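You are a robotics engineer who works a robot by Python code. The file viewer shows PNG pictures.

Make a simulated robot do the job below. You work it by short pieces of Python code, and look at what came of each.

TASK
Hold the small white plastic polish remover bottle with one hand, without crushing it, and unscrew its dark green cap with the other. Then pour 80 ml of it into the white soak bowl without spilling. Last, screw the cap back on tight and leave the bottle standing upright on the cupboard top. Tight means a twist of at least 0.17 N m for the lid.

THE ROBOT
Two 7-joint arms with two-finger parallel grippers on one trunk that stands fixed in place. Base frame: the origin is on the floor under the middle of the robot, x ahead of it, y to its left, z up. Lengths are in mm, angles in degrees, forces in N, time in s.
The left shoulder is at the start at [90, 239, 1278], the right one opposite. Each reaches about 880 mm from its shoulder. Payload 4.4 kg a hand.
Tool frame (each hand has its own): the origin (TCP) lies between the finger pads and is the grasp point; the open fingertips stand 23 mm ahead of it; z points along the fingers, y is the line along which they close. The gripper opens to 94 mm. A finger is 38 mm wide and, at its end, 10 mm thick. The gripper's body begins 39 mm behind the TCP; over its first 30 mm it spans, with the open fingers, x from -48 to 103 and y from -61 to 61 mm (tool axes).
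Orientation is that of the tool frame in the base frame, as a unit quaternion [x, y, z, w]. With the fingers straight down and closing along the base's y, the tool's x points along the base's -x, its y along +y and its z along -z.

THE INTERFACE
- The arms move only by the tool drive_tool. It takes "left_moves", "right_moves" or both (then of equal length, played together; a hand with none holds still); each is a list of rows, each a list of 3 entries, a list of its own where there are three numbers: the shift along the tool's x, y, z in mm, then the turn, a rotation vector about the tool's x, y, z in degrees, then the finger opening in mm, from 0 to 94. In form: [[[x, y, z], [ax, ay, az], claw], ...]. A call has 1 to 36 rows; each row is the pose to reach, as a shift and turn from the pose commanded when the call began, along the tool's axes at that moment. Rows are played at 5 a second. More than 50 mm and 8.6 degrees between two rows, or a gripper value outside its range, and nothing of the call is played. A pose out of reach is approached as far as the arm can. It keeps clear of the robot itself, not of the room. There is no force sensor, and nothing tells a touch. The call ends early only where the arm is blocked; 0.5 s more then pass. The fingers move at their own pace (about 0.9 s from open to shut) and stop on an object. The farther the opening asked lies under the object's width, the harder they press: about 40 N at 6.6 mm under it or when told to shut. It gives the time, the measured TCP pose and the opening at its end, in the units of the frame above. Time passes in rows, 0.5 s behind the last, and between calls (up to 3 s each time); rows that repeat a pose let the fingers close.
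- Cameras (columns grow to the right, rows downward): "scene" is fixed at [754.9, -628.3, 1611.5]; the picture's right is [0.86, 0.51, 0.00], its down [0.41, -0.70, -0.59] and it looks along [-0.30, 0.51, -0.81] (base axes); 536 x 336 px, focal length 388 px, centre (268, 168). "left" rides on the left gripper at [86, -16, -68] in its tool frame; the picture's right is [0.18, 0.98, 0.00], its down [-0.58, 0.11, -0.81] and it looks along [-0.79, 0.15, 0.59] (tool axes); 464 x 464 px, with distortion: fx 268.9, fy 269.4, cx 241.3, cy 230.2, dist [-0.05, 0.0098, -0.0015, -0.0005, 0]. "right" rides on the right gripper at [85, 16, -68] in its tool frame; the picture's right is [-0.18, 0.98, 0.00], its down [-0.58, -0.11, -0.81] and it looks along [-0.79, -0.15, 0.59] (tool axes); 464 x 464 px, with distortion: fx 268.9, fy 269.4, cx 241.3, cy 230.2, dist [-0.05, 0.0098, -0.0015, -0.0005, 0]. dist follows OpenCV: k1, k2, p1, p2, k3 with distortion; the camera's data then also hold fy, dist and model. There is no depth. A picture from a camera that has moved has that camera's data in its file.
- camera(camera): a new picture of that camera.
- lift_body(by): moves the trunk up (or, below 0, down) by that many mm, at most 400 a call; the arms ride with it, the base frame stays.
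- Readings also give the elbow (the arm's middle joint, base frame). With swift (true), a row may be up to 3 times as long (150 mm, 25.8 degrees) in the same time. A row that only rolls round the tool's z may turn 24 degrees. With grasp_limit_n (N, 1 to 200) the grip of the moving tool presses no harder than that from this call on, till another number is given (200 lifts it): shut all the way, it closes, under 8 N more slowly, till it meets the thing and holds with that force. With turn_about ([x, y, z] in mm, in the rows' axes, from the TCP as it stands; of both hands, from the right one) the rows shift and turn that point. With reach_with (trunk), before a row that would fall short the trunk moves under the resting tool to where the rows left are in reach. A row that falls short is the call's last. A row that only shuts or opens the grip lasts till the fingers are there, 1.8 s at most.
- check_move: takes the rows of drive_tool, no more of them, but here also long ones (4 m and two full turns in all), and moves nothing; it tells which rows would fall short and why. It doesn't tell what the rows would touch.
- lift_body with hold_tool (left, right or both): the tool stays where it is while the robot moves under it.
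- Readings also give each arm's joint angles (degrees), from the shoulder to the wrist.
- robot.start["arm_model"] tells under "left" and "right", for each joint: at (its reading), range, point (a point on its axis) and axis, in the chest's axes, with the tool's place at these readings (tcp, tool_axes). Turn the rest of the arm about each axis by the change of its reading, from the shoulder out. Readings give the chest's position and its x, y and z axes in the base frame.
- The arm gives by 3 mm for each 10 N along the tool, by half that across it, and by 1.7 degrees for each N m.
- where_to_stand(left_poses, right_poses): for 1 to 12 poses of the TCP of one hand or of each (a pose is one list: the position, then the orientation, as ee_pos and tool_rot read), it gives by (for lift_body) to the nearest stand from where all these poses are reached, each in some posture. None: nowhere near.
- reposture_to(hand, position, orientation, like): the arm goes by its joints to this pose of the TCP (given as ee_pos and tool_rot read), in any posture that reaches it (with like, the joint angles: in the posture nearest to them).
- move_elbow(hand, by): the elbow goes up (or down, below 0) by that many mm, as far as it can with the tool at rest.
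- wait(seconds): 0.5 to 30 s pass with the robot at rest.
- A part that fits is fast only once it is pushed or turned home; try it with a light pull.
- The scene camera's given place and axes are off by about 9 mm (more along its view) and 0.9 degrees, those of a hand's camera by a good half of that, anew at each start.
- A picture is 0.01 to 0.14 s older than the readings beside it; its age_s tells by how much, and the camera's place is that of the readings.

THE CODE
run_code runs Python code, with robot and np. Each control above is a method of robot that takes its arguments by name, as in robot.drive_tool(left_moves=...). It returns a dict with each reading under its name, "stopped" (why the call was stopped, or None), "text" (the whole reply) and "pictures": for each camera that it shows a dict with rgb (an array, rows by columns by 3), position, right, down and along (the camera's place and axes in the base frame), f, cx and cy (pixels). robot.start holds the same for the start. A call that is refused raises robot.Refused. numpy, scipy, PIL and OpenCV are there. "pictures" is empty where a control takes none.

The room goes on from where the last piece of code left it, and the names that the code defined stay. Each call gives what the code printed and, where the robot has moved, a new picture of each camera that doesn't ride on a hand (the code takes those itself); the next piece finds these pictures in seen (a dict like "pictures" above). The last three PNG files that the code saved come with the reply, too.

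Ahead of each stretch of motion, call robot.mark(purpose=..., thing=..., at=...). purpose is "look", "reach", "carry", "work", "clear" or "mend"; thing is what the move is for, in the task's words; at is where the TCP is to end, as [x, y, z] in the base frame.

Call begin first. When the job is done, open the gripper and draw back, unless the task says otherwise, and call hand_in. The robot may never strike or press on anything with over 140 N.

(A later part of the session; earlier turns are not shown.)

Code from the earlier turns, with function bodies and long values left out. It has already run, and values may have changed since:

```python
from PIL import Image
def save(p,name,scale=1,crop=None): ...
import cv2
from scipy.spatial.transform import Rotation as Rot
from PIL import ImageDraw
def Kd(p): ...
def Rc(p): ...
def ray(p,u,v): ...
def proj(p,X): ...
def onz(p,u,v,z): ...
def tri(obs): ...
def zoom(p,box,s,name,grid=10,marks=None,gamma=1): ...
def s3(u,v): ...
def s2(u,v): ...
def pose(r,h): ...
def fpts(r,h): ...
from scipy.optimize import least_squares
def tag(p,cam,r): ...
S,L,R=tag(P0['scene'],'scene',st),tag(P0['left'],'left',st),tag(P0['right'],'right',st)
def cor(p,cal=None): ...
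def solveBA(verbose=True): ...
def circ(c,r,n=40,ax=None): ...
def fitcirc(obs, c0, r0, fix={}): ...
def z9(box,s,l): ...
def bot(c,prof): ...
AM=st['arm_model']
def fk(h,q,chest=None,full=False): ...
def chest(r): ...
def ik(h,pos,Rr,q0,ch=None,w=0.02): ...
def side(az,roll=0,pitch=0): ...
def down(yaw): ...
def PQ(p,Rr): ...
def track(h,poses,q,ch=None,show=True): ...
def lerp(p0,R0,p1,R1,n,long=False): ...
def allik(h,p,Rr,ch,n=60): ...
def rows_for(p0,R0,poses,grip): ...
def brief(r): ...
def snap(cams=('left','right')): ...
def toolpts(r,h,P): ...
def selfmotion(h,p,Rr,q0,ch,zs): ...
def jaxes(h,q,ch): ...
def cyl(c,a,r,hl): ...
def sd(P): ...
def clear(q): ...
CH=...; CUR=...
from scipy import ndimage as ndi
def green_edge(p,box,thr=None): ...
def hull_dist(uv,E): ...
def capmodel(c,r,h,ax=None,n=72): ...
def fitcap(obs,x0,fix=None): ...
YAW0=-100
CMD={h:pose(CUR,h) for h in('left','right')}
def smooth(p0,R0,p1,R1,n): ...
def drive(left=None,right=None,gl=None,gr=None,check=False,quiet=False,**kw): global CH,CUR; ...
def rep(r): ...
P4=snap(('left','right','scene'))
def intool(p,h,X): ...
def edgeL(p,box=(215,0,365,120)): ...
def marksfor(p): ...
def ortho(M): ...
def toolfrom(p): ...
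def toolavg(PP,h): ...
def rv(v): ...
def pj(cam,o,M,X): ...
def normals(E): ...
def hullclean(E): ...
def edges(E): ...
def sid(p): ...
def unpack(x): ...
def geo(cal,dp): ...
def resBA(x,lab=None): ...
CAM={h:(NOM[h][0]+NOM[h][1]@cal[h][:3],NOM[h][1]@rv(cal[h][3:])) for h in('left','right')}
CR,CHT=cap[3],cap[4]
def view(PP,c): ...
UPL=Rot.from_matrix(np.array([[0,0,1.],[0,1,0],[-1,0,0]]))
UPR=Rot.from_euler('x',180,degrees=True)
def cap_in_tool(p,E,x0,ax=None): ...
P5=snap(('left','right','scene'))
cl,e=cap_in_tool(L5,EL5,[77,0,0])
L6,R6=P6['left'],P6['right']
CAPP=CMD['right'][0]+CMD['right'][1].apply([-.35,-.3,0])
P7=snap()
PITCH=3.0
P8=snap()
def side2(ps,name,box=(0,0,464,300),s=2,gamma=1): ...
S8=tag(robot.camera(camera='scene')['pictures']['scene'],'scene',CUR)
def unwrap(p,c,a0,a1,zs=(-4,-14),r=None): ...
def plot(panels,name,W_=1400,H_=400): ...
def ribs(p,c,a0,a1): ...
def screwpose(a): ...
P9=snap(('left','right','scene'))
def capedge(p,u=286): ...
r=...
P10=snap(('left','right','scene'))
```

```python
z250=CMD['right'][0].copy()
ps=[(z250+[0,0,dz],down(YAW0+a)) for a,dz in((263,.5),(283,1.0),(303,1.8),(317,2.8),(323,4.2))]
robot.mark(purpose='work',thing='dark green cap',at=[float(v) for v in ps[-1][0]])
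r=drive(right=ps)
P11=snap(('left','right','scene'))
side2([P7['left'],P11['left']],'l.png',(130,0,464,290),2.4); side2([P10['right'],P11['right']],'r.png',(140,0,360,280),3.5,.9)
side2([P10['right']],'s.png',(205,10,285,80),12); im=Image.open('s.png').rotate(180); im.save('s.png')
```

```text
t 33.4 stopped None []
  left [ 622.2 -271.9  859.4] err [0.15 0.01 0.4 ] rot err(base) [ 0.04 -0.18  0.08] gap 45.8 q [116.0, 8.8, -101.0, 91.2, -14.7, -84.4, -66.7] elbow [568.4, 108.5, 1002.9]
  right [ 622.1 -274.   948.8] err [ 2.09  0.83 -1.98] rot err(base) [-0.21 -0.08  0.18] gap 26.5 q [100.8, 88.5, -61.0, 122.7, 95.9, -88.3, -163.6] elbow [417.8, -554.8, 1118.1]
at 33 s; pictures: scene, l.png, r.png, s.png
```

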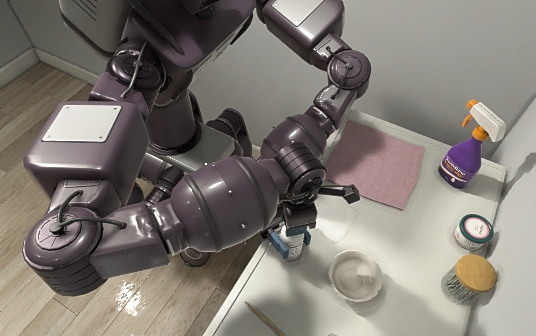

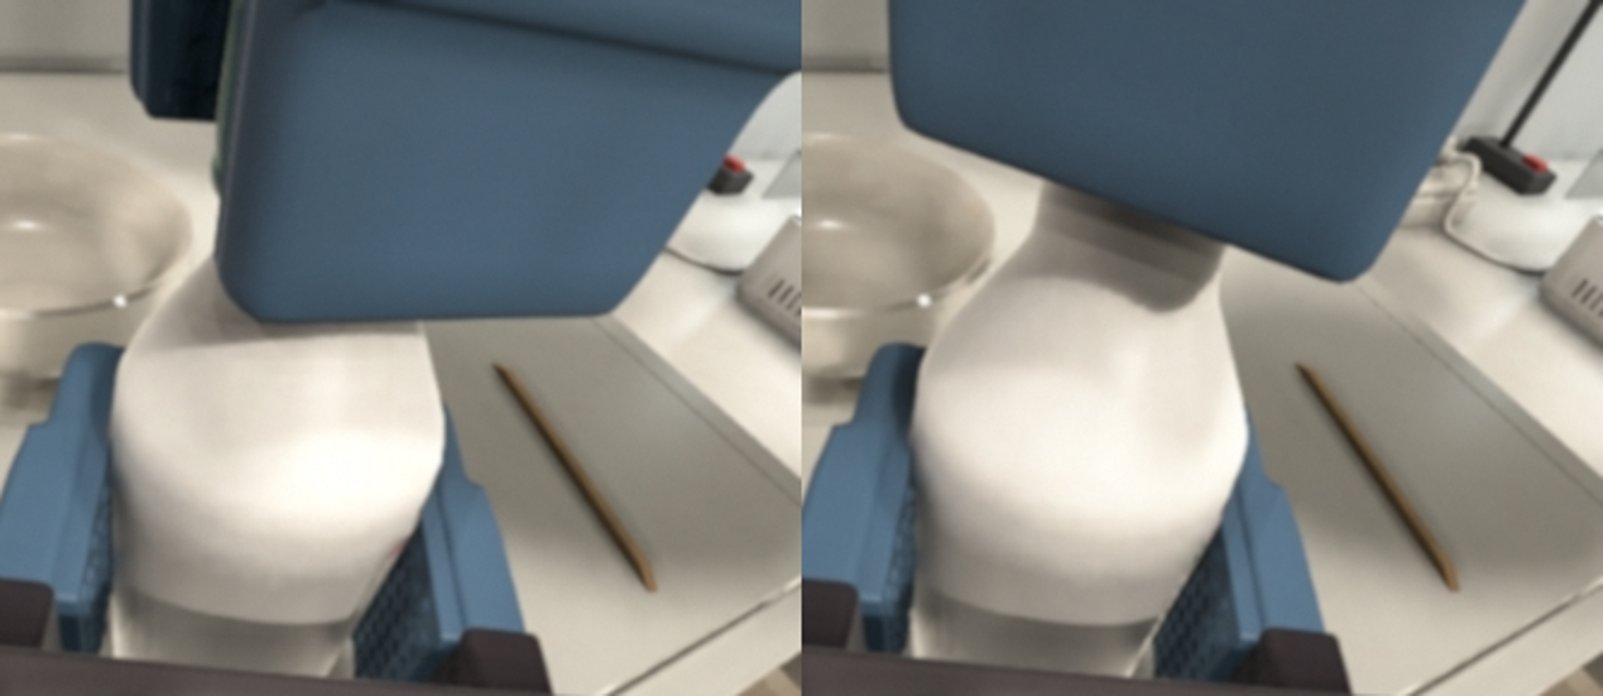

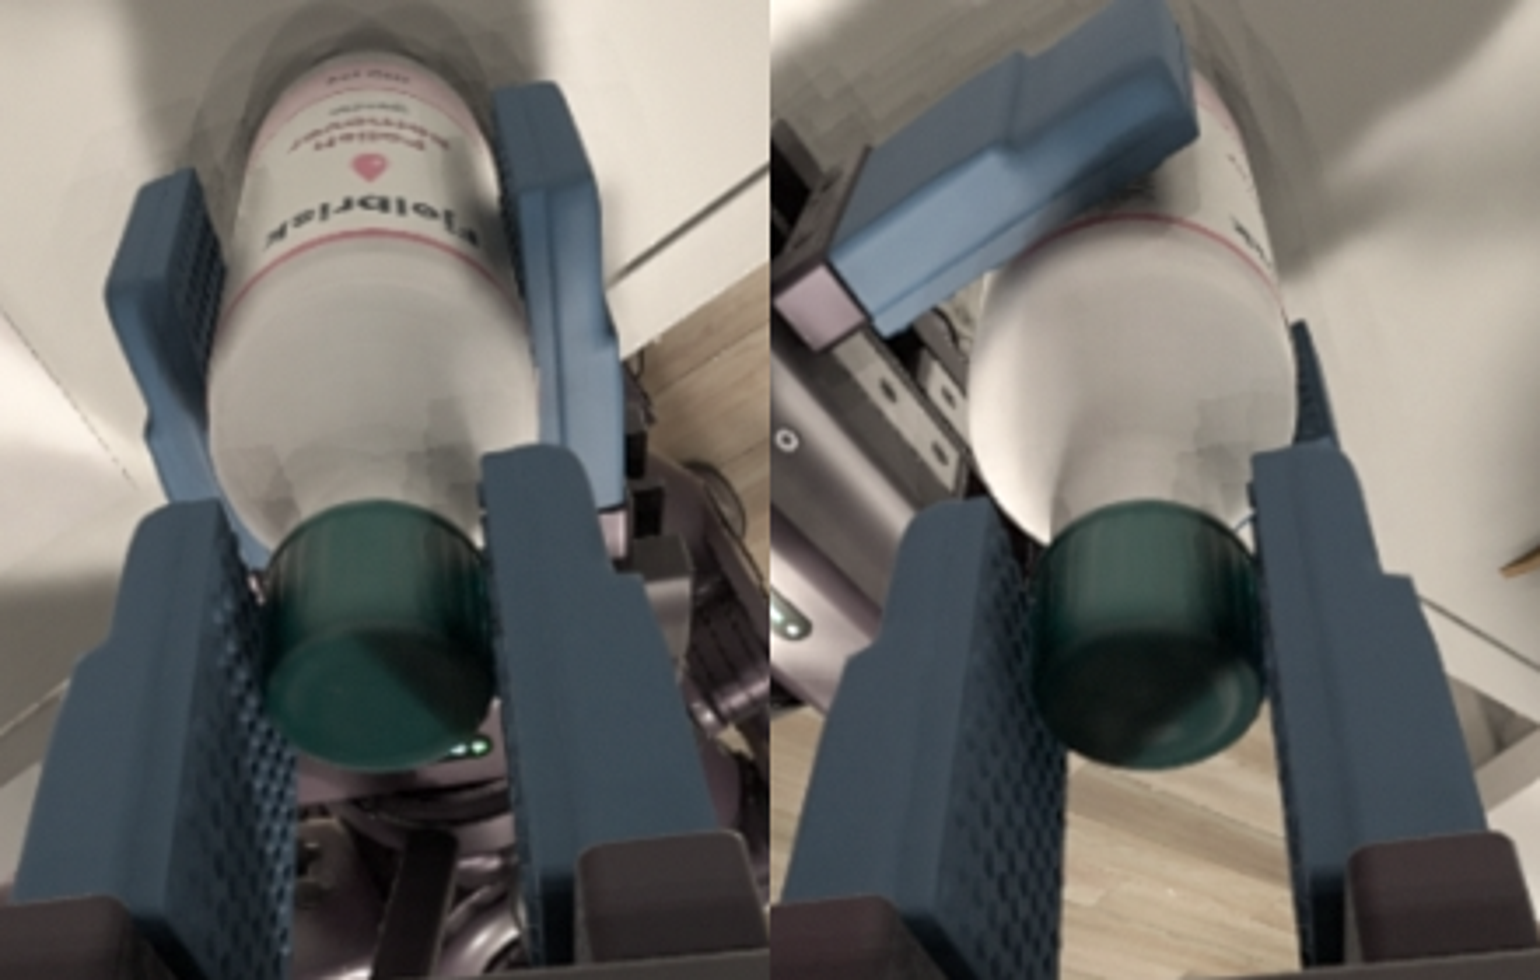

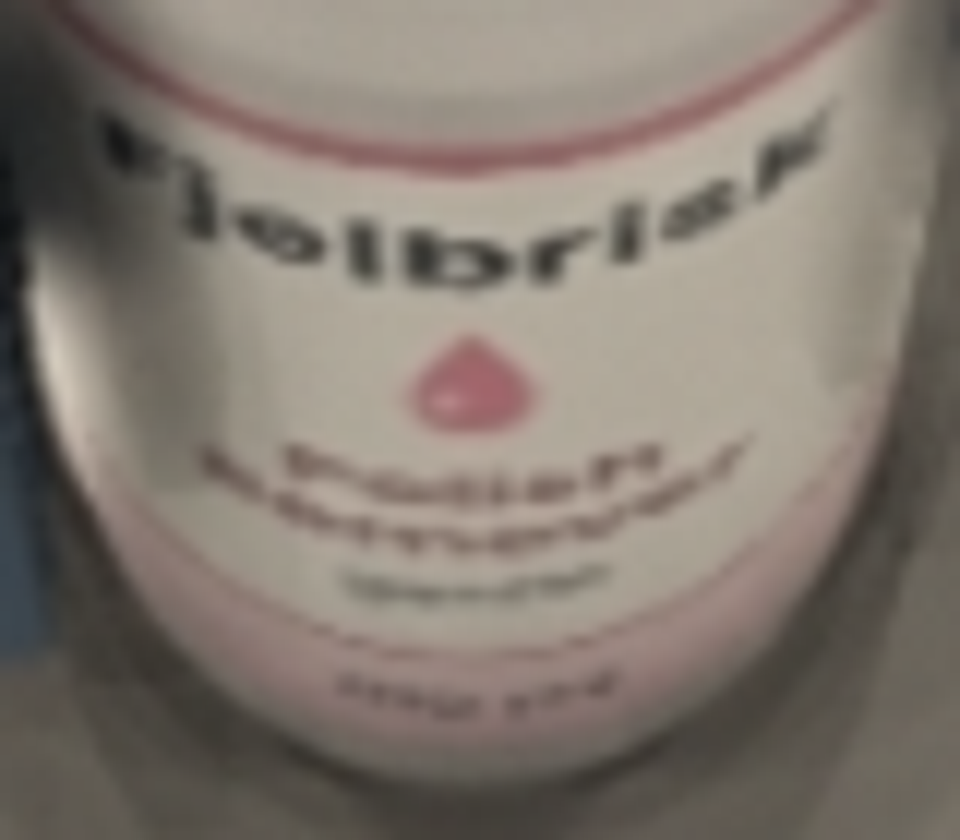

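```python
BW=np.array([769.8,-269.]); 
CAPFREE=CMD['right'][0].copy(); YAWF=YAW0+323
def obspose(azv,elev,dist,tilt,dyaw=0):
    h=np.array([np.cos(np.radians(azv)),np.sin(np.radians(azv)),0]); e=np.radians(elev)
    cam=np.r_[BW,822]+dist*(-h*np.cos(e)+np.array([0,0,np.sin(e)]))
    a=azv+dyaw; Rr=side(a,0,-(90-tilt)) 
    if Rr.apply([0,0,1])[2]>0: Rr=side(a,0,(90-tilt))
    return cam-Rr.apply(CAM['right'][0]),Rr
qn=CUR['right_joint angles']
for args in[(50,52,250,65,0),(50,55,250,60,0),(55,55,240,60,-8),(50,55,250,62,8)]:
    p,Rr=obspose(*args); o=p+Rr.apply(CAM['right'][0]); M=Rr.as_matrix()@CAM['right'][1]
    uv=pj('right',o,M,circ(np.r_[BW,841],55)); print(args,p,Rr.apply([0,0,1]),uv.min(0),uv.max(0))
    ps=lerp(*CMD['right'],CAPFREE+[0,0,32],CMD['right'][1],2)+lerp(CAPFREE+[0,0,32],CMD['right'][1],p,Rr,10)
    q=qn
    for pp,RR in ps: q,e=ik('right',pp,RR,q,CH)
    print('   ',np.round(q),round(e,1),np.round(fk('right',q,CH,True)[2][[3,5]]),drive(right=ps,check=True))
```

```text
(50, 52, 250, 65, 0) [ 677.84 -360.18  922.17] [ 0.58  0.69 -0.42] [195.36  16.26] [338.83 140.7 ]
    [ 146.  107. -140.  114.   17.   19. -115.] 0.0 [[ 311. -590. 1171.]
 [ 584. -473.  991.]] right hand would fall short: row 5, 6, 7, 8, 9, 10, 11, 12 (row 5: joint 7 at its end (1 is at the shoulder); short by 4.0 mm and 2.0 degrees; another posture of the arm reaches the last pose; with reach_with the robot looks for a place from which the rows are in reach)
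(50, 55, 250, 60, 0) [ 679.11 -358.65  928.15] [ 0.56  0.66 -0.5 ] [192.64  -0.74] [338.85 133.53]
    [ 155.  107. -146.  114.   -5.   18.  -92.] 0.1 [[ 310. -589. 1175.]
 [ 589. -466. 1009.]] right hand would fall short: row 5, 6, 7, 8, 9, 10, 11, 12 (row 5: joint 7 at its end (1 is at the shoulder); short by 3.0 mm and 2.0 degrees; another posture of the arm reaches the last pose; with reach_with the robot looks for a place from which the rows are in reach)
(55, 55, 240, 60, -8) [ 693.38 -361.68  919.96] [ 0.59  0.63 -0.5 ] [165.63   3.19] [314.44 142.47]
    [ 153.  104. -146.  113.    8.   15. -102.] 0.1 [[ 327. -583. 1182.]
 [ 598. -464. 1001.]] right hand would fall short: row 6, 7, 8, 9, 10, 11, 12 (row 6: joint 7 at its end (1 is at the shoulder); short by 11.0 mm and 5.0 degrees; another posture of the arm reaches the last pose; with reach_with the robot looks for a place from which the rows are in reach)
(50, 55, 250, 62, 8) [ 678.11 -355.73  928.78] [ 0.47  0.75 -0.47] [219.75  10.16] [367.44 141.36]
    [ 149.  106. -141.  111.    3.   27. -103.] 0.0 [[ 321. -586. 1177.]
 [ 602. -477. 1005.]] right hand would fall short: row 5, 6, 7, 8, 9, 10, 11, 12 (row 5: joint 7 at its end (1 is at the shoulder); short by 9.0 mm and 6.0 degrees; another posture of the arm reaches the last pose; with reach_with the robot looks for a place from which the rows are in reach)
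at 33 s; pictures: scene
```

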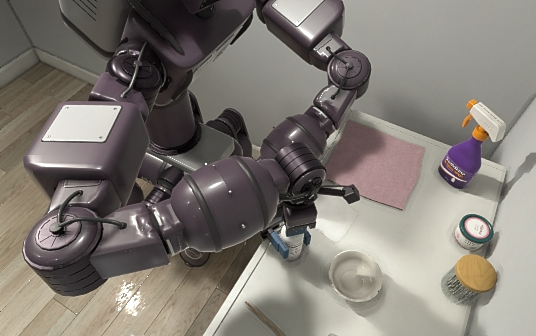

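```python
from scipy.optimize import minimize
mask=np.zeros((464,464),np.uint8)
cv2.fillPoly(mask,[np.array([(140,290),(162,188),(175,143),(280,125),(312,123),(330,163),(368,268)]),np.array([(0,298),(464,262),(464,464),(0,464)])],1)
mask[:2]=1;mask[:,:2]=1;mask[:,-2:]=1
DT=ndi.distance_transform_edt(1-mask)-ndi.distance_transform_edt(mask)
rim=circ(np.r_[BW,841],56,24); rgR=np.array(AM['right']['range']); qn=np.array(CUR['right_joint angles'])
HP=np.array([[x,y,z] for x,y,z in[(19,33,23),(-19,33,23),(19,-33,23),(-19,-33,23),(26,47,-39),(-26,47,-39),(26,-47,-39),(-26,-47,-39),(-48,20,-55),(-48,-20,-55),(118,32,-75),(118,0,-75),(98,32,-62),(98,0,-62)]])
def ev(q):
    p,A=fk('right',q,CH); o=p+A@CAM['right'][0]; M=A@CAM['right'][1]; uv=pj('right',o,M,rim); uc=np.clip(uv,0,463)
    m=(ndi.map_coordinates(DT,[uc[:,1],uc[:,0]],order=1)-np.abs(uv-uc).sum(1)).min()
    dv=o-np.r_[BW,822]; D=np.linalg.norm(dv); el=np.degrees(np.arcsin(dv[2]/D)); az=np.degrees(np.arctan2(dv[1],dv[0]))%360
    H=p+HP@A.T
    return dict(p=p,A=A,o=o,m=m,D=D,el=el,az=az,ymax=H[:,1].max(),zmin=H[:,2].min(),xmax=H[:,0].max(),uv=uv.mean(0))
def cost(q):
    e=ev(q); pen=lambda v:max(0,v)**2
    return np.sum(((q-qn)*np.array([1,1,1,1,.7,.7,.4]))**2)/100+pen(4-e['m'])+pen(e['D']-265)*.3+pen(e['el']-58)*3+pen(50-e['el'])*3+pen(e['ymax']+325)+pen(880-e['zmin'])+pen(e['xmax']-725)+pen(215-e['az'])+pen(q[5]+25)+np.sum(np.maximum(0,12-np.minimum(q-rgR[:,0],rgR[:,1]-q))**2)
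best=[]
for q0_ in([101,88,-61,120,95,-35,-155],[101,88,-61,120,70,-45,-130],[101,88,-61,120,110,-50,-150],[101,88,-61,120,96,-80,0],[101,88,-61,120,96,-70,-60]):
    p0_,_=fk('right',q0_,CH); qq,_=ik('right',np.array([665,-380,950.]),Rot.from_matrix(_),q0_,CH)
    s=minimize(cost,qq,method='Powell',options=dict(maxfev=5000)); s=minimize(cost,s.x,method='BFGS'); e=ev(s.x); best.append((s.fun,s.x))
    print(round(s.fun,1),np.round(s.x),{k:np.round(v) for k,v in e.items() if k!='A'},e['A'][:,2])
```

```text
451.2 [ 167.  114. -145.  122.   85.  -25. -151.] {'p': array([ 675., -363.,  964.]), 'o': array([ 691., -397., 1058.]), 'm': np.float64(-4.0), 'D': np.float64(280.0), 'el': np.float64(58.0), 'az': np.float64(238.0), 'ymax': np.float64(-323.0), 'zmin': np.float64(927.0), 'xmax': np.float64(718.0), 'uv': array([222.,  70.])} [ 0.65  0.4  -0.64]
116.9 [  96.  111.  -76.  122.   89.  -20. -159.] {'p': array([ 684., -367.,  953.]), 'o': array([ 697., -391., 1050.]), 'm': np.float64(-4.0), 'D': np.float64(269.0), 'el': np.float64(58.0), 'az': np.float64(239.0), 'ymax': np.float64(-325.0), 'zmin': np.float64(919.0), 'xmax': np.float64(725.0), 'uv': array([206.,  71.])} [ 0.65  0.4  -0.64]
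519.0 [  59.   26.   39.  120.   51. -113. -167.] {'p': array([ 678., -368.,  961.]), 'o': array([ 699., -422., 1043.]), 'm': np.float64(-8.0), 'D': np.float64(278.0), 'el': np.float64(53.0), 'az': np.float64(245.0), 'ymax': np.float64(-325.0), 'zmin': np.float64(919.0), 'xmax': np.float64(726.0), 'uv': array([234.,  70.])} [ 0.63  0.45 -0.64]
5807.8 [ 95. 100. -62. 111. 102. -76. -21.] {'p': array([ 663., -382.,  945.]), 'o': array([ 607., -447.,  997.]), 'm': np.float64(-66.0), 'D': np.float64(298.0), 'el': np.float64(36.0), 'az': np.float64(228.0), 'ymax': np.float64(-338.0), 'zmin': np.float64(919.0), 'xmax': np.float64(714.0), 'uv': array([240., 204.])} [ 0.07  0.12 -0.99]
14.4 [  94.  104.  -65.  124.   76.  -63. -102.] {'p': array([ 661., -380.,  939.]), 'o': array([ 692., -421., 1025.]), 'm': np.float64(4.0), 'D': np.float64(265.0), 'el': np.float64(50.0), 'az': np.float64(243.0), 'ymax': np.float64(-325.0), 'zmin': np.float64(905.0), 'xmax': np.float64(725.0), 'uv': array([72., 94.])} [ 0.42 -0.04 -0.91]
at 33 s; pictures: none, as the robot has not moved
```

```python
e=ev(best[-1][1]); OBS=(e['p'].copy(),Rot.from_matrix(ortho(e['A'])))
def bez(P,n):
    t=np.linspace(0,1,n+1)[1:]; s=.4*t+.6*(3*t*t-2*t**3); from math import comb
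    k=len(P)-1; return s,np.array([sum(comb(k,i)*u**i*(1-u)**(k-i)*np.array(P[i]) for i in range(k+1)) for u in s])
def path_obs(p0,R0,n=11):
    top=p0+[0,0,24]
    s,P=bez([top,top+[0,0,22],np.r_[OBS[0][:2],top[2]+10],OBS[0]],n); rvv=(R0.inv()*OBS[1]).as_rotvec()
    return [(p0+[0,0,9],R0),(top,R0)]+[(P[i],R0*Rot.from_rotvec(rvv*(i+1)/n)) for i in range(n)]
ps=path_obs(*CMD['right']); print(np.degrees((CMD['right'][1].inv()*OBS[1]).magnitude()),np.round([p for p,_ in ps]))
c=drive(right=ps,check=True); print(c)
if c.startswith('every'):
    robot.mark(purpose='carry',thing='dark green cap',at=[float(v) for v in OBS[0]])
    r=drive(right=ps)
    P12=snap(('left','right','scene')); save(P12['left'],'l.png',2); save(P12['right'],'r.png',2)
```

```text
72.84792141274528 [[ 620. -275.  960.]
 [ 620. -275.  975.]
 [ 620. -276.  978.]
 [ 622. -279.  981.]
 [ 625. -288.  984.]
 [ 630. -301.  985.]
 [ 637. -318.  984.]
 [ 644. -337.  980.]
 [ 651. -354.  973.]
 [ 656. -367.  964.]
 [ 659. -376.  954.]
 [ 661. -379.  945.]
 [ 661. -380.  939.]]
every row is in reach
t 36.4 stopped None []
  left [ 622.2 -271.9  859.4] err [0.15 0.01 0.4 ] rot err(base) [ 0.04 -0.18  0.08] gap 45.8 q [116.0, 8.8, -101.0, 91.2, -14.7, -84.5, -66.7] elbow [568.4, 108.5, 1002.9]
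  right [ 662.5 -376.6  936.7] err [ 1.57  3.54 -1.92] rot err(base) [-0.15 -0.59  0.26] gap 26.5 q [88.7, 103.6, -59.1, 124.1, 74.7, -63.5, -101.5] elbow [332.2, -588.3, 1146.9]
at 36 s; pictures: scene, l.png, r.png
```

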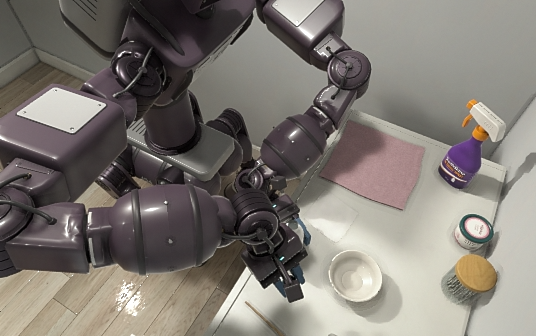

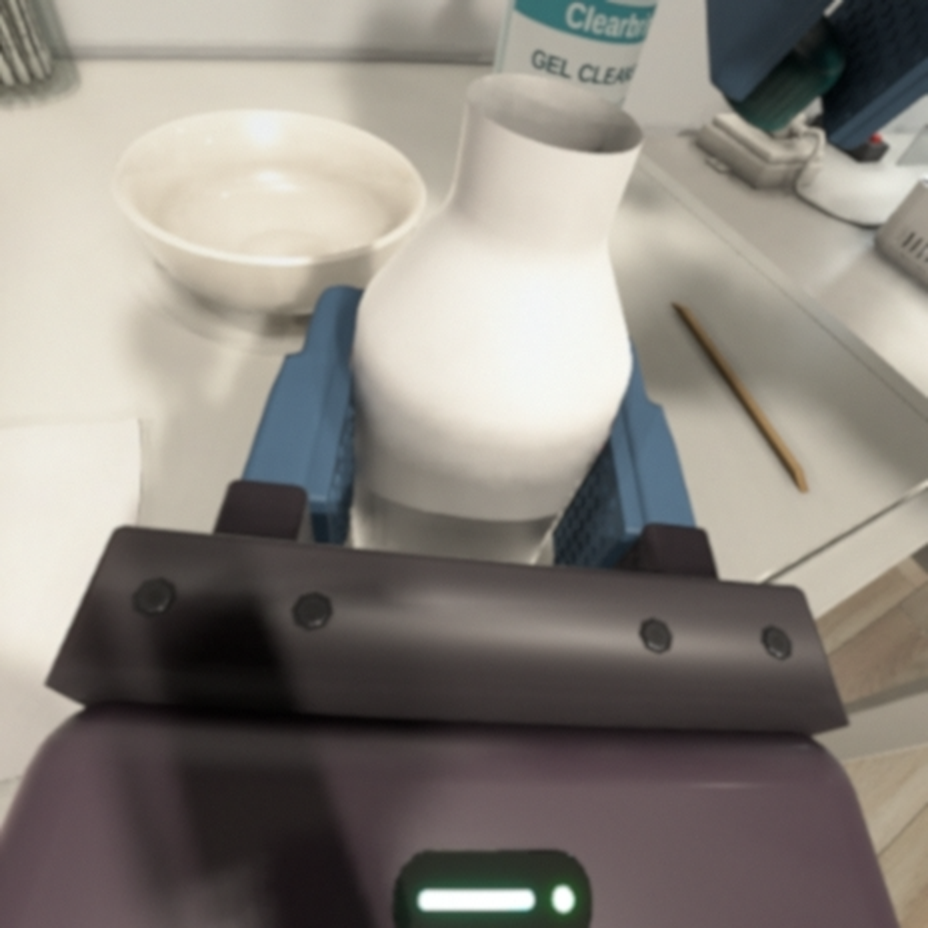

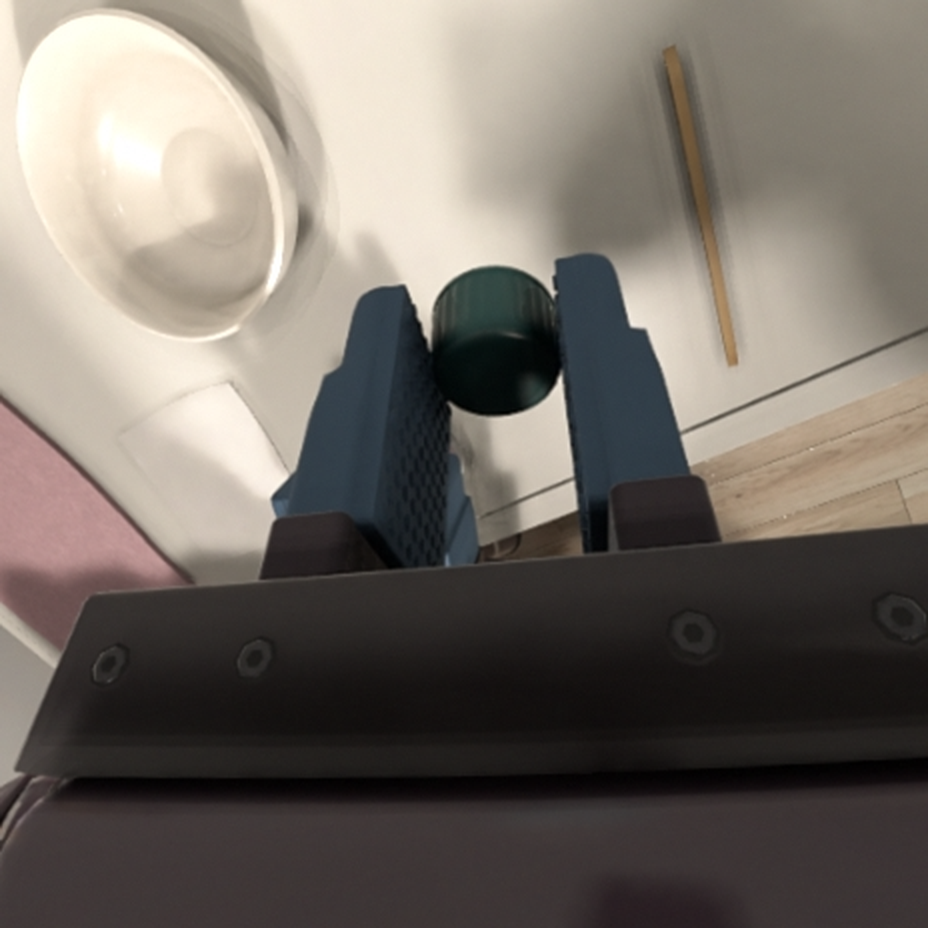

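```python
L12,R12,S12=P12['left'],P12['right'],P12['scene']
side2([P11['right'],R12],'r.png',(195,115,305,235),7,.55)
zoom(L12,(330,0,464,90),10,'l.png',gamma=.55)
zoom(L12,(160,20,340,290),5,'s.png')
```

```text
at 36 s; pictures: r.png, l.png, s.png
```

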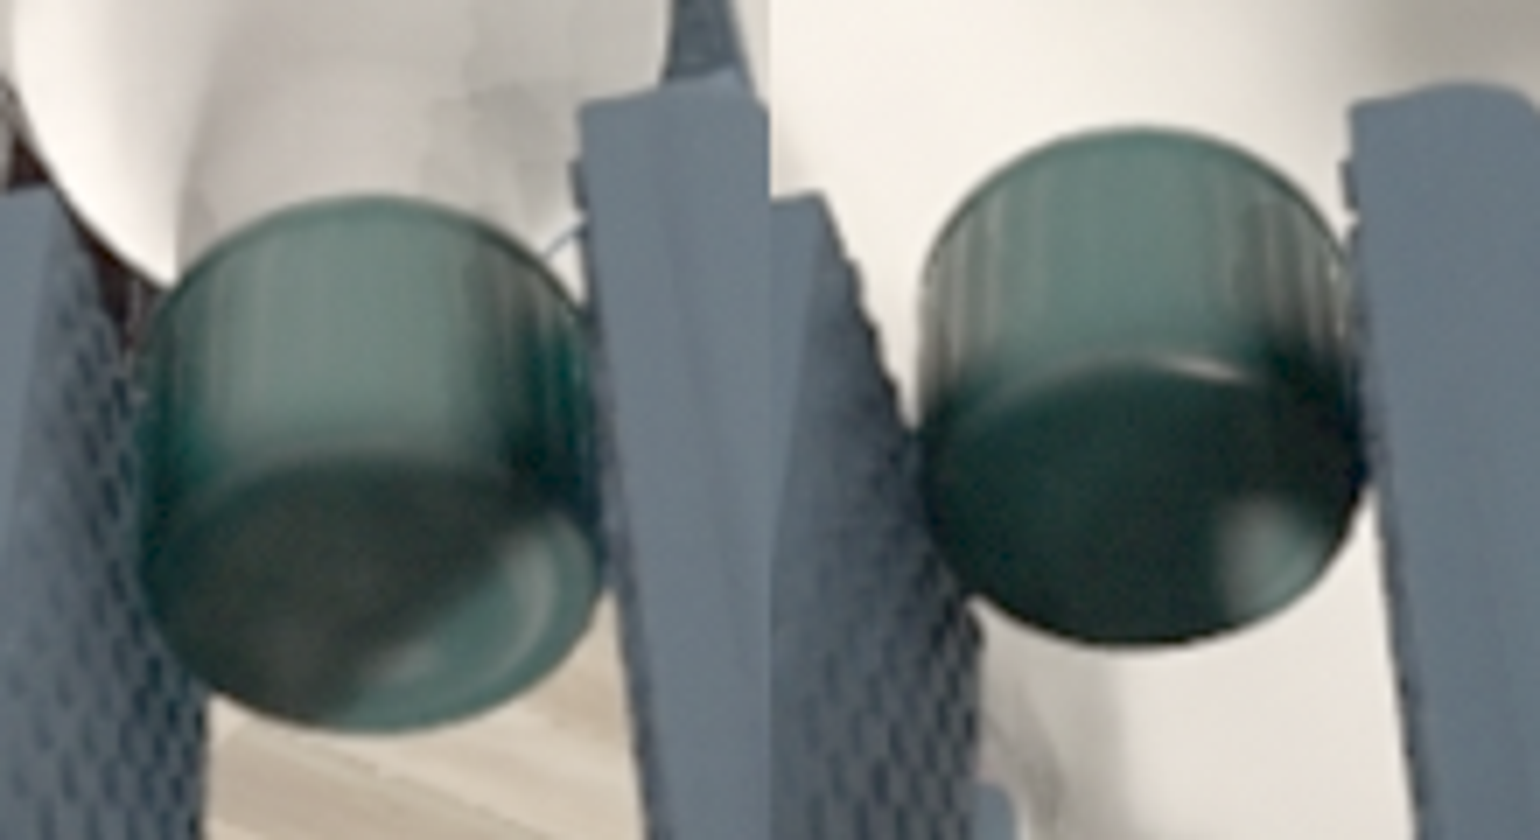

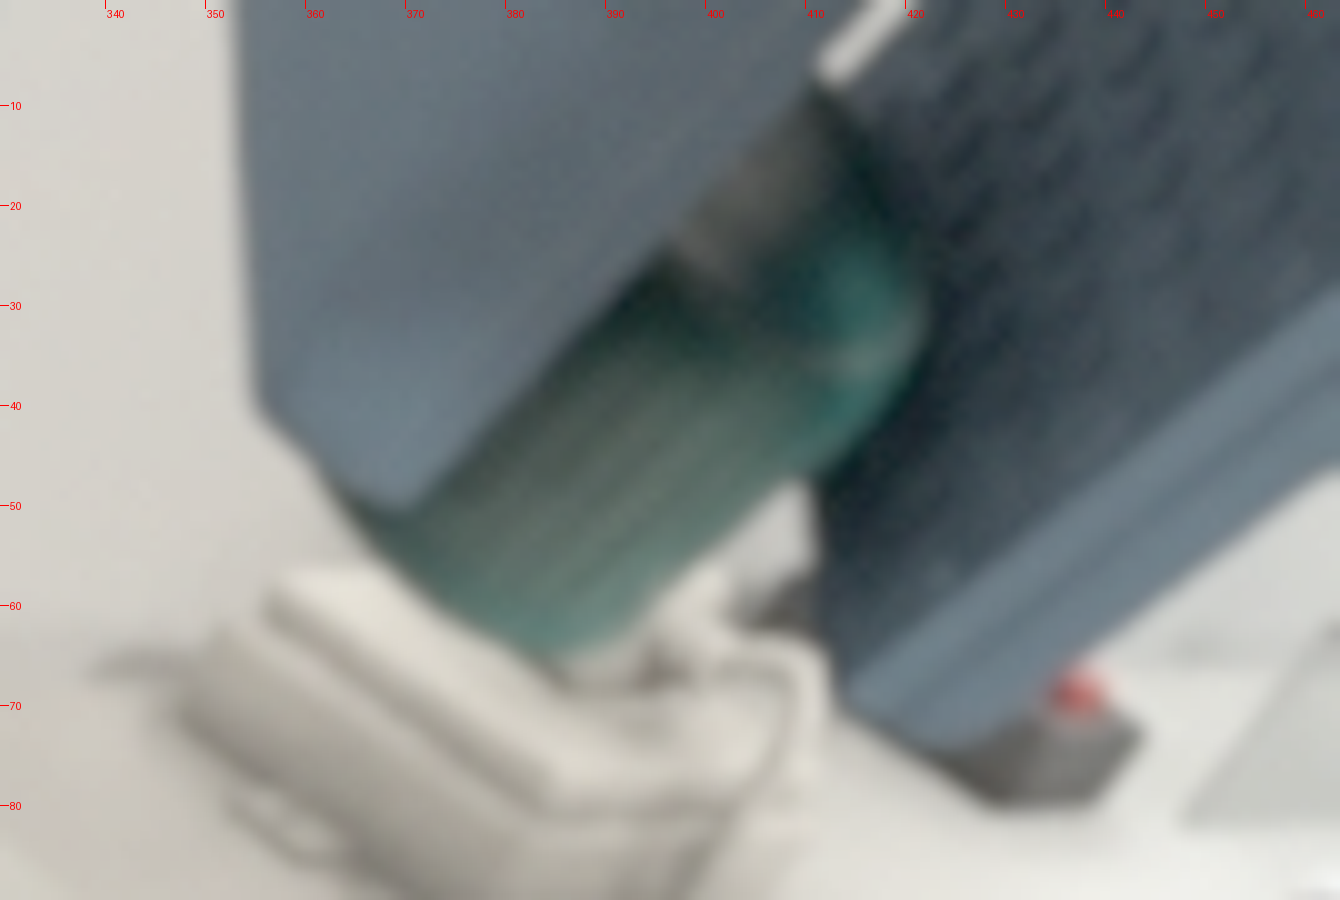

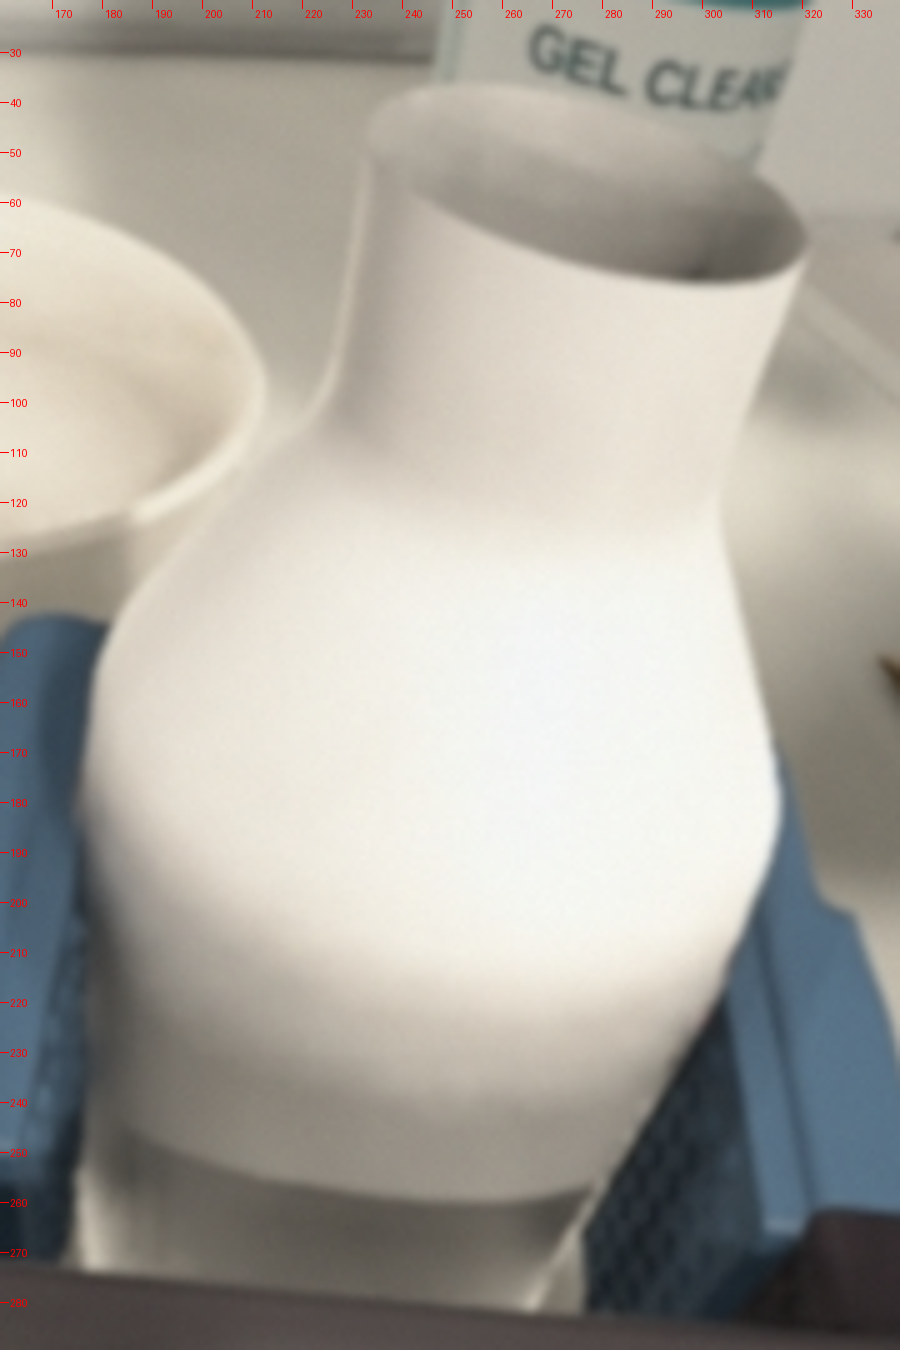

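```python
def d7(l,off=0): return np.array([(195+(x-off)/7-.5,115+y/7-.5) for x,y in l])
def trace(p,h,model_uv,rng_=3.,sel=None,chan=None):
    # refine outline: strongest dark->bright step along the outward normal of the model's hull
    H=cv2.convexHull(model_uv.astype(np.float32))[:,0,:].astype(float); H=np.vstack([H,H[:1]])
    sl=np.r_[0,np.cumsum(np.linalg.norm(np.diff(H,axis=0),axis=1))]; s=np.arange(0,sl[-1],2.)
    E=np.stack([np.interp(s,sl,H[:,0]),np.interp(s,sl,H[:,1])],1); E,N=normals(E)
    g=p['rgb'].astype(float)[...,0]; t=np.arange(-rng_,rng_+.01,.25); out=[]
    for e,n in zip(E,N):
        if sel is not None and not sel(e): continue
        v=ndi.map_coordinates(g,[e[1]+t*n[1],e[0]+t*n[0]],order=1); dv=ndi.gaussian_filter1d(v,2,order=1); i=np.argmax(dv)
        if dv[i]>3 and 0<i<len(t)-1: out.append((*(e+t[i]*n),*n))
    o=np.array(out); return o[:,:2],o[:,2:]
def capR(x): return Rot.from_euler('xy',x[3:5],degrees=True)*UPR
def capmodel2(c,ax):
    return np.vstack([circ(np.array(c)+ax.apply([0,0,dz]),r,72,ax) for dz,r in((0,CR-1.9),(-.5,CR-.85),(-1.6,CR-.35),(-CHT+1.8,CR-.2),(-CHT+1.2,CR),(-CHT+.4,CR),(-CHT,CR-.4))])
def fitcapR(p,x0,tilt=True):
    x=np.array(x0,float)
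    for it in range(3):
        E,N=trace(p,'right',pj('right',*CAM['right'],capmodel2(x[:3],capR(x))),4 if it==0 else 2.5)
        def res(y): return np.r_[(E*N).sum(1)-(N@pj('right',*CAM['right'],capmodel2(y[:3],capR(y))).T).max(1),y[1]*2,y[3]*1,y[4]*(.01 if tilt else 5)]
        s=least_squares(res,x,loss='soft_l1',f_scale=.3); x=s.x
    return x,round(np.median(np.abs(s.fun)),2),len(E)
for t_ in(False,True):
    print('12',fitcapR(R12,[0,0,14,0,0],t_))
xr=fitcapR(R12,[0,0,14,0,0])[0]
Rn=snap(('right',))['right']; print('now',fitcapR(Rn,xr))
for nm,p in(('6',R6),('11',P11['right']),('10',P10['right'])): print(nm,fitcapR(p,[0,0,7.5,0,0],False),fitcapR(p,[0,0,7.5,0,0],True))
zoom(R12,(195,115,305,235),9,'r.png',gamma=.55,marks=pj('right',*CAM['right'],capmodel2(xr[:3],capR(xr))[::3]))
o,M=toolavg(P12,'right')
tips=np.array([[x,s*14.2,23.2] for x in(-18.4,18.4) for s in(-1,1)])
zoom(L12,(330,0,464,90),10,'l.png',gamma=.55,marks=pj('left',*view(P12,'left'),o+np.vstack([capmodel2(xr[:3],capR(xr))[::3],tips])@M.T))
```

```text
12 (array([ 2.22,  0.29, 11.91,  0.68, -0.  ]), np.float64(0.02), 93)
12 (array([ 2.26,  0.28, 11.94,  0.67, -0.42]), np.float64(0.03), 93)
now (array([ 2.19,  0.27, 11.9 ,  0.6 ,  0.16]), np.float64(0.02), 93)
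6 (array([ 2.08, -0.24,  4.92, -0.36,  0.01]), np.float64(0.16), 114) (array([ 1.93, -0.13,  4.91,  0.34,  0.76]), np.float64(0.16), 114)
11 (array([ 2.83,  0.17,  4.8 , -0.39, -0.  ]), np.float64(0.01), 77) (array([ 2.86,  0.18,  4.88, -0.35, -0.56]), np.float64(0.02), 76)
10 (array([2.39, 0.22, 5.37, 0.11, 0.01]), np.float64(0.23), 75) (array([ 2.29,  0.19,  5.26, -0.15,  1.21]), np.float64(0.22), 75)
at 36 s; pictures: r.png, l.png
```

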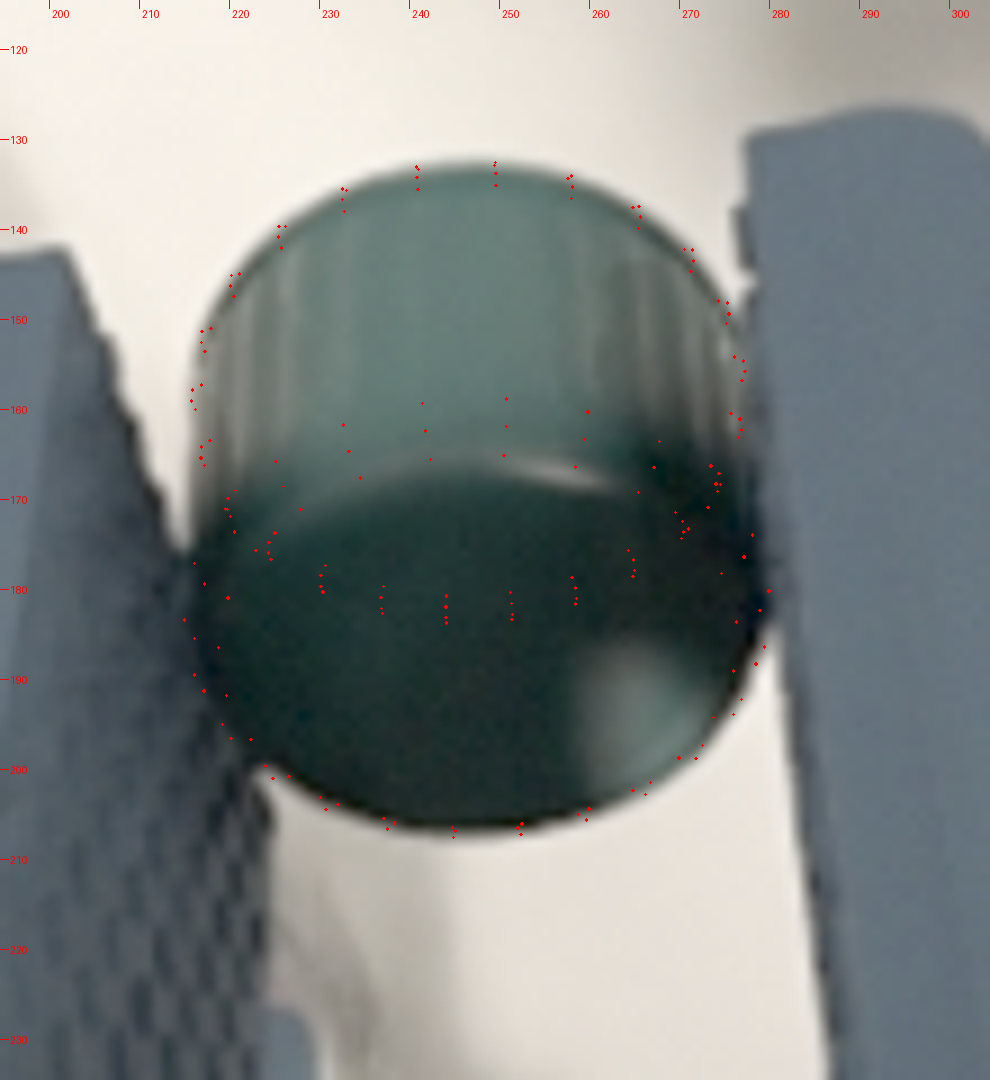

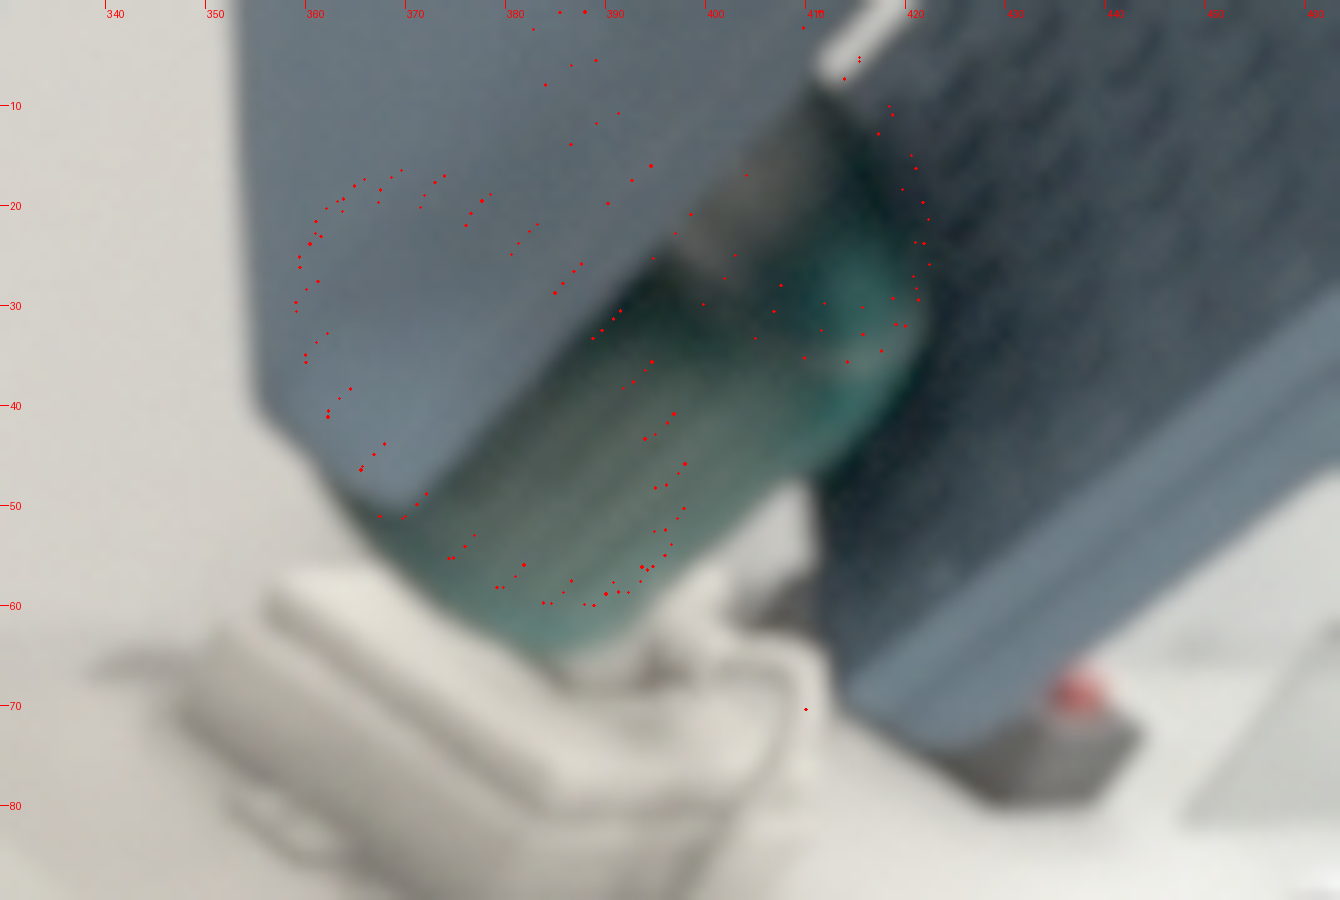

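```python
def unp(cam,o,M,uv):
    K,dd=Kd({'scene':S,'left':L,'right':R}[cam]); n=cv2.undistortPoints(np.array(uv,float).reshape(-1,1,2),K,dd)[:,0,:]
    w=np.c_[n,np.ones(len(n))]@M.T; return w/np.linalg.norm(w,axis=1)[:,None]
mouth=z9((160,20),5,[(365,135),(400,95),(480,85),(755,172),(808,240),(780,274),(710,284),(620,272),(520,238),(420,190)])
o,M=CAM['left']; w=unp('left',o,M,mouth)
def res(x):
    X=o+w*((x[0]-o[0])/w[:,0])[:,None]; return np.r_[np.hypot(X[:,1]-x[1],X[:,2]-x[2])-x[3],(x[2]+.2)*1]
s=least_squares(res,[70,0,0,10]); print('mouth',s.x,s.fun); MOUTH=s.x
sil=z9((160,20),5,[(360,170),(350,260),(338,350),(327,395),(305,428),(255,480),(200,535),(140,598),(110,635),(93,680),(85,740),(80,790),
  (797,285),(770,350),(745,420),(727,475),(720,520),(728,570),(745,650),(765,735),(780,795),(775,850),(755,905),(725,985),(690,1045),(640,1125),(600,1185)])
w=unp('left',o,M,sil)
def prof_r(x,P): return np.interp(x,[-60,P[0],P[1],P[2],P[3],80],[P[4],P[4],P[5],P[6],P[7],P[7]])
def res(P):
    t=np.linspace(50,170,500); X=o+w[:,None,:]*t[None,:,None]; xs=np.linspace(-60,80,281); rr=ndi.gaussian_filter1d(prof_r(xs,P),3)
    dd=np.hypot(X[...,1]-P[8],X[...,2]+.2)-np.interp(X[...,0],xs,rr); dd[X[...,0]>MOUTH[0]]=9
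    return np.r_[dd.min(1),(P[1]-P[0]-8)*.2,(P[3]-P[2]-5)*.2]
s=least_squares(res,[25,33,50,55,23.5,21.5,12,10.5,0],diff_step=1e-3); print(s.x,s.fun); BP=s.x
zoom(R12,(0,0,175,185),7,'r.png',gamma=2.2)
zoom(L12,(50,45,225,180),8,'l.png',gamma=1.8)
zoom(S12,(320,242,392,312),14,'s.png',gamma=1.6)
```

```text
mouth [66.19  0.04 -0.21 10.49] [ 0.58  0.09 -0.31 -0.16  0.17  0.21  0.12 -0.11 -0.56 -0.03 -0.01]
[23.99 32.   50.55 55.41 24.13 23.48 11.5  10.84  0.17] [ 0.25  0.09 -0.06 -0.15 -0.05 -0.1  -0.09 -0.09  0.2   0.1  -0.06 -0.03 -0.09 -0.15 -0.03  0.01  0.15  0.18 -0.03 -0.12  0.2   0.   -0.24  0.2   0.2   0.02
 -0.3   0.   -0.03]
at 36 s; pictures: r.png, l.png, s.png
```

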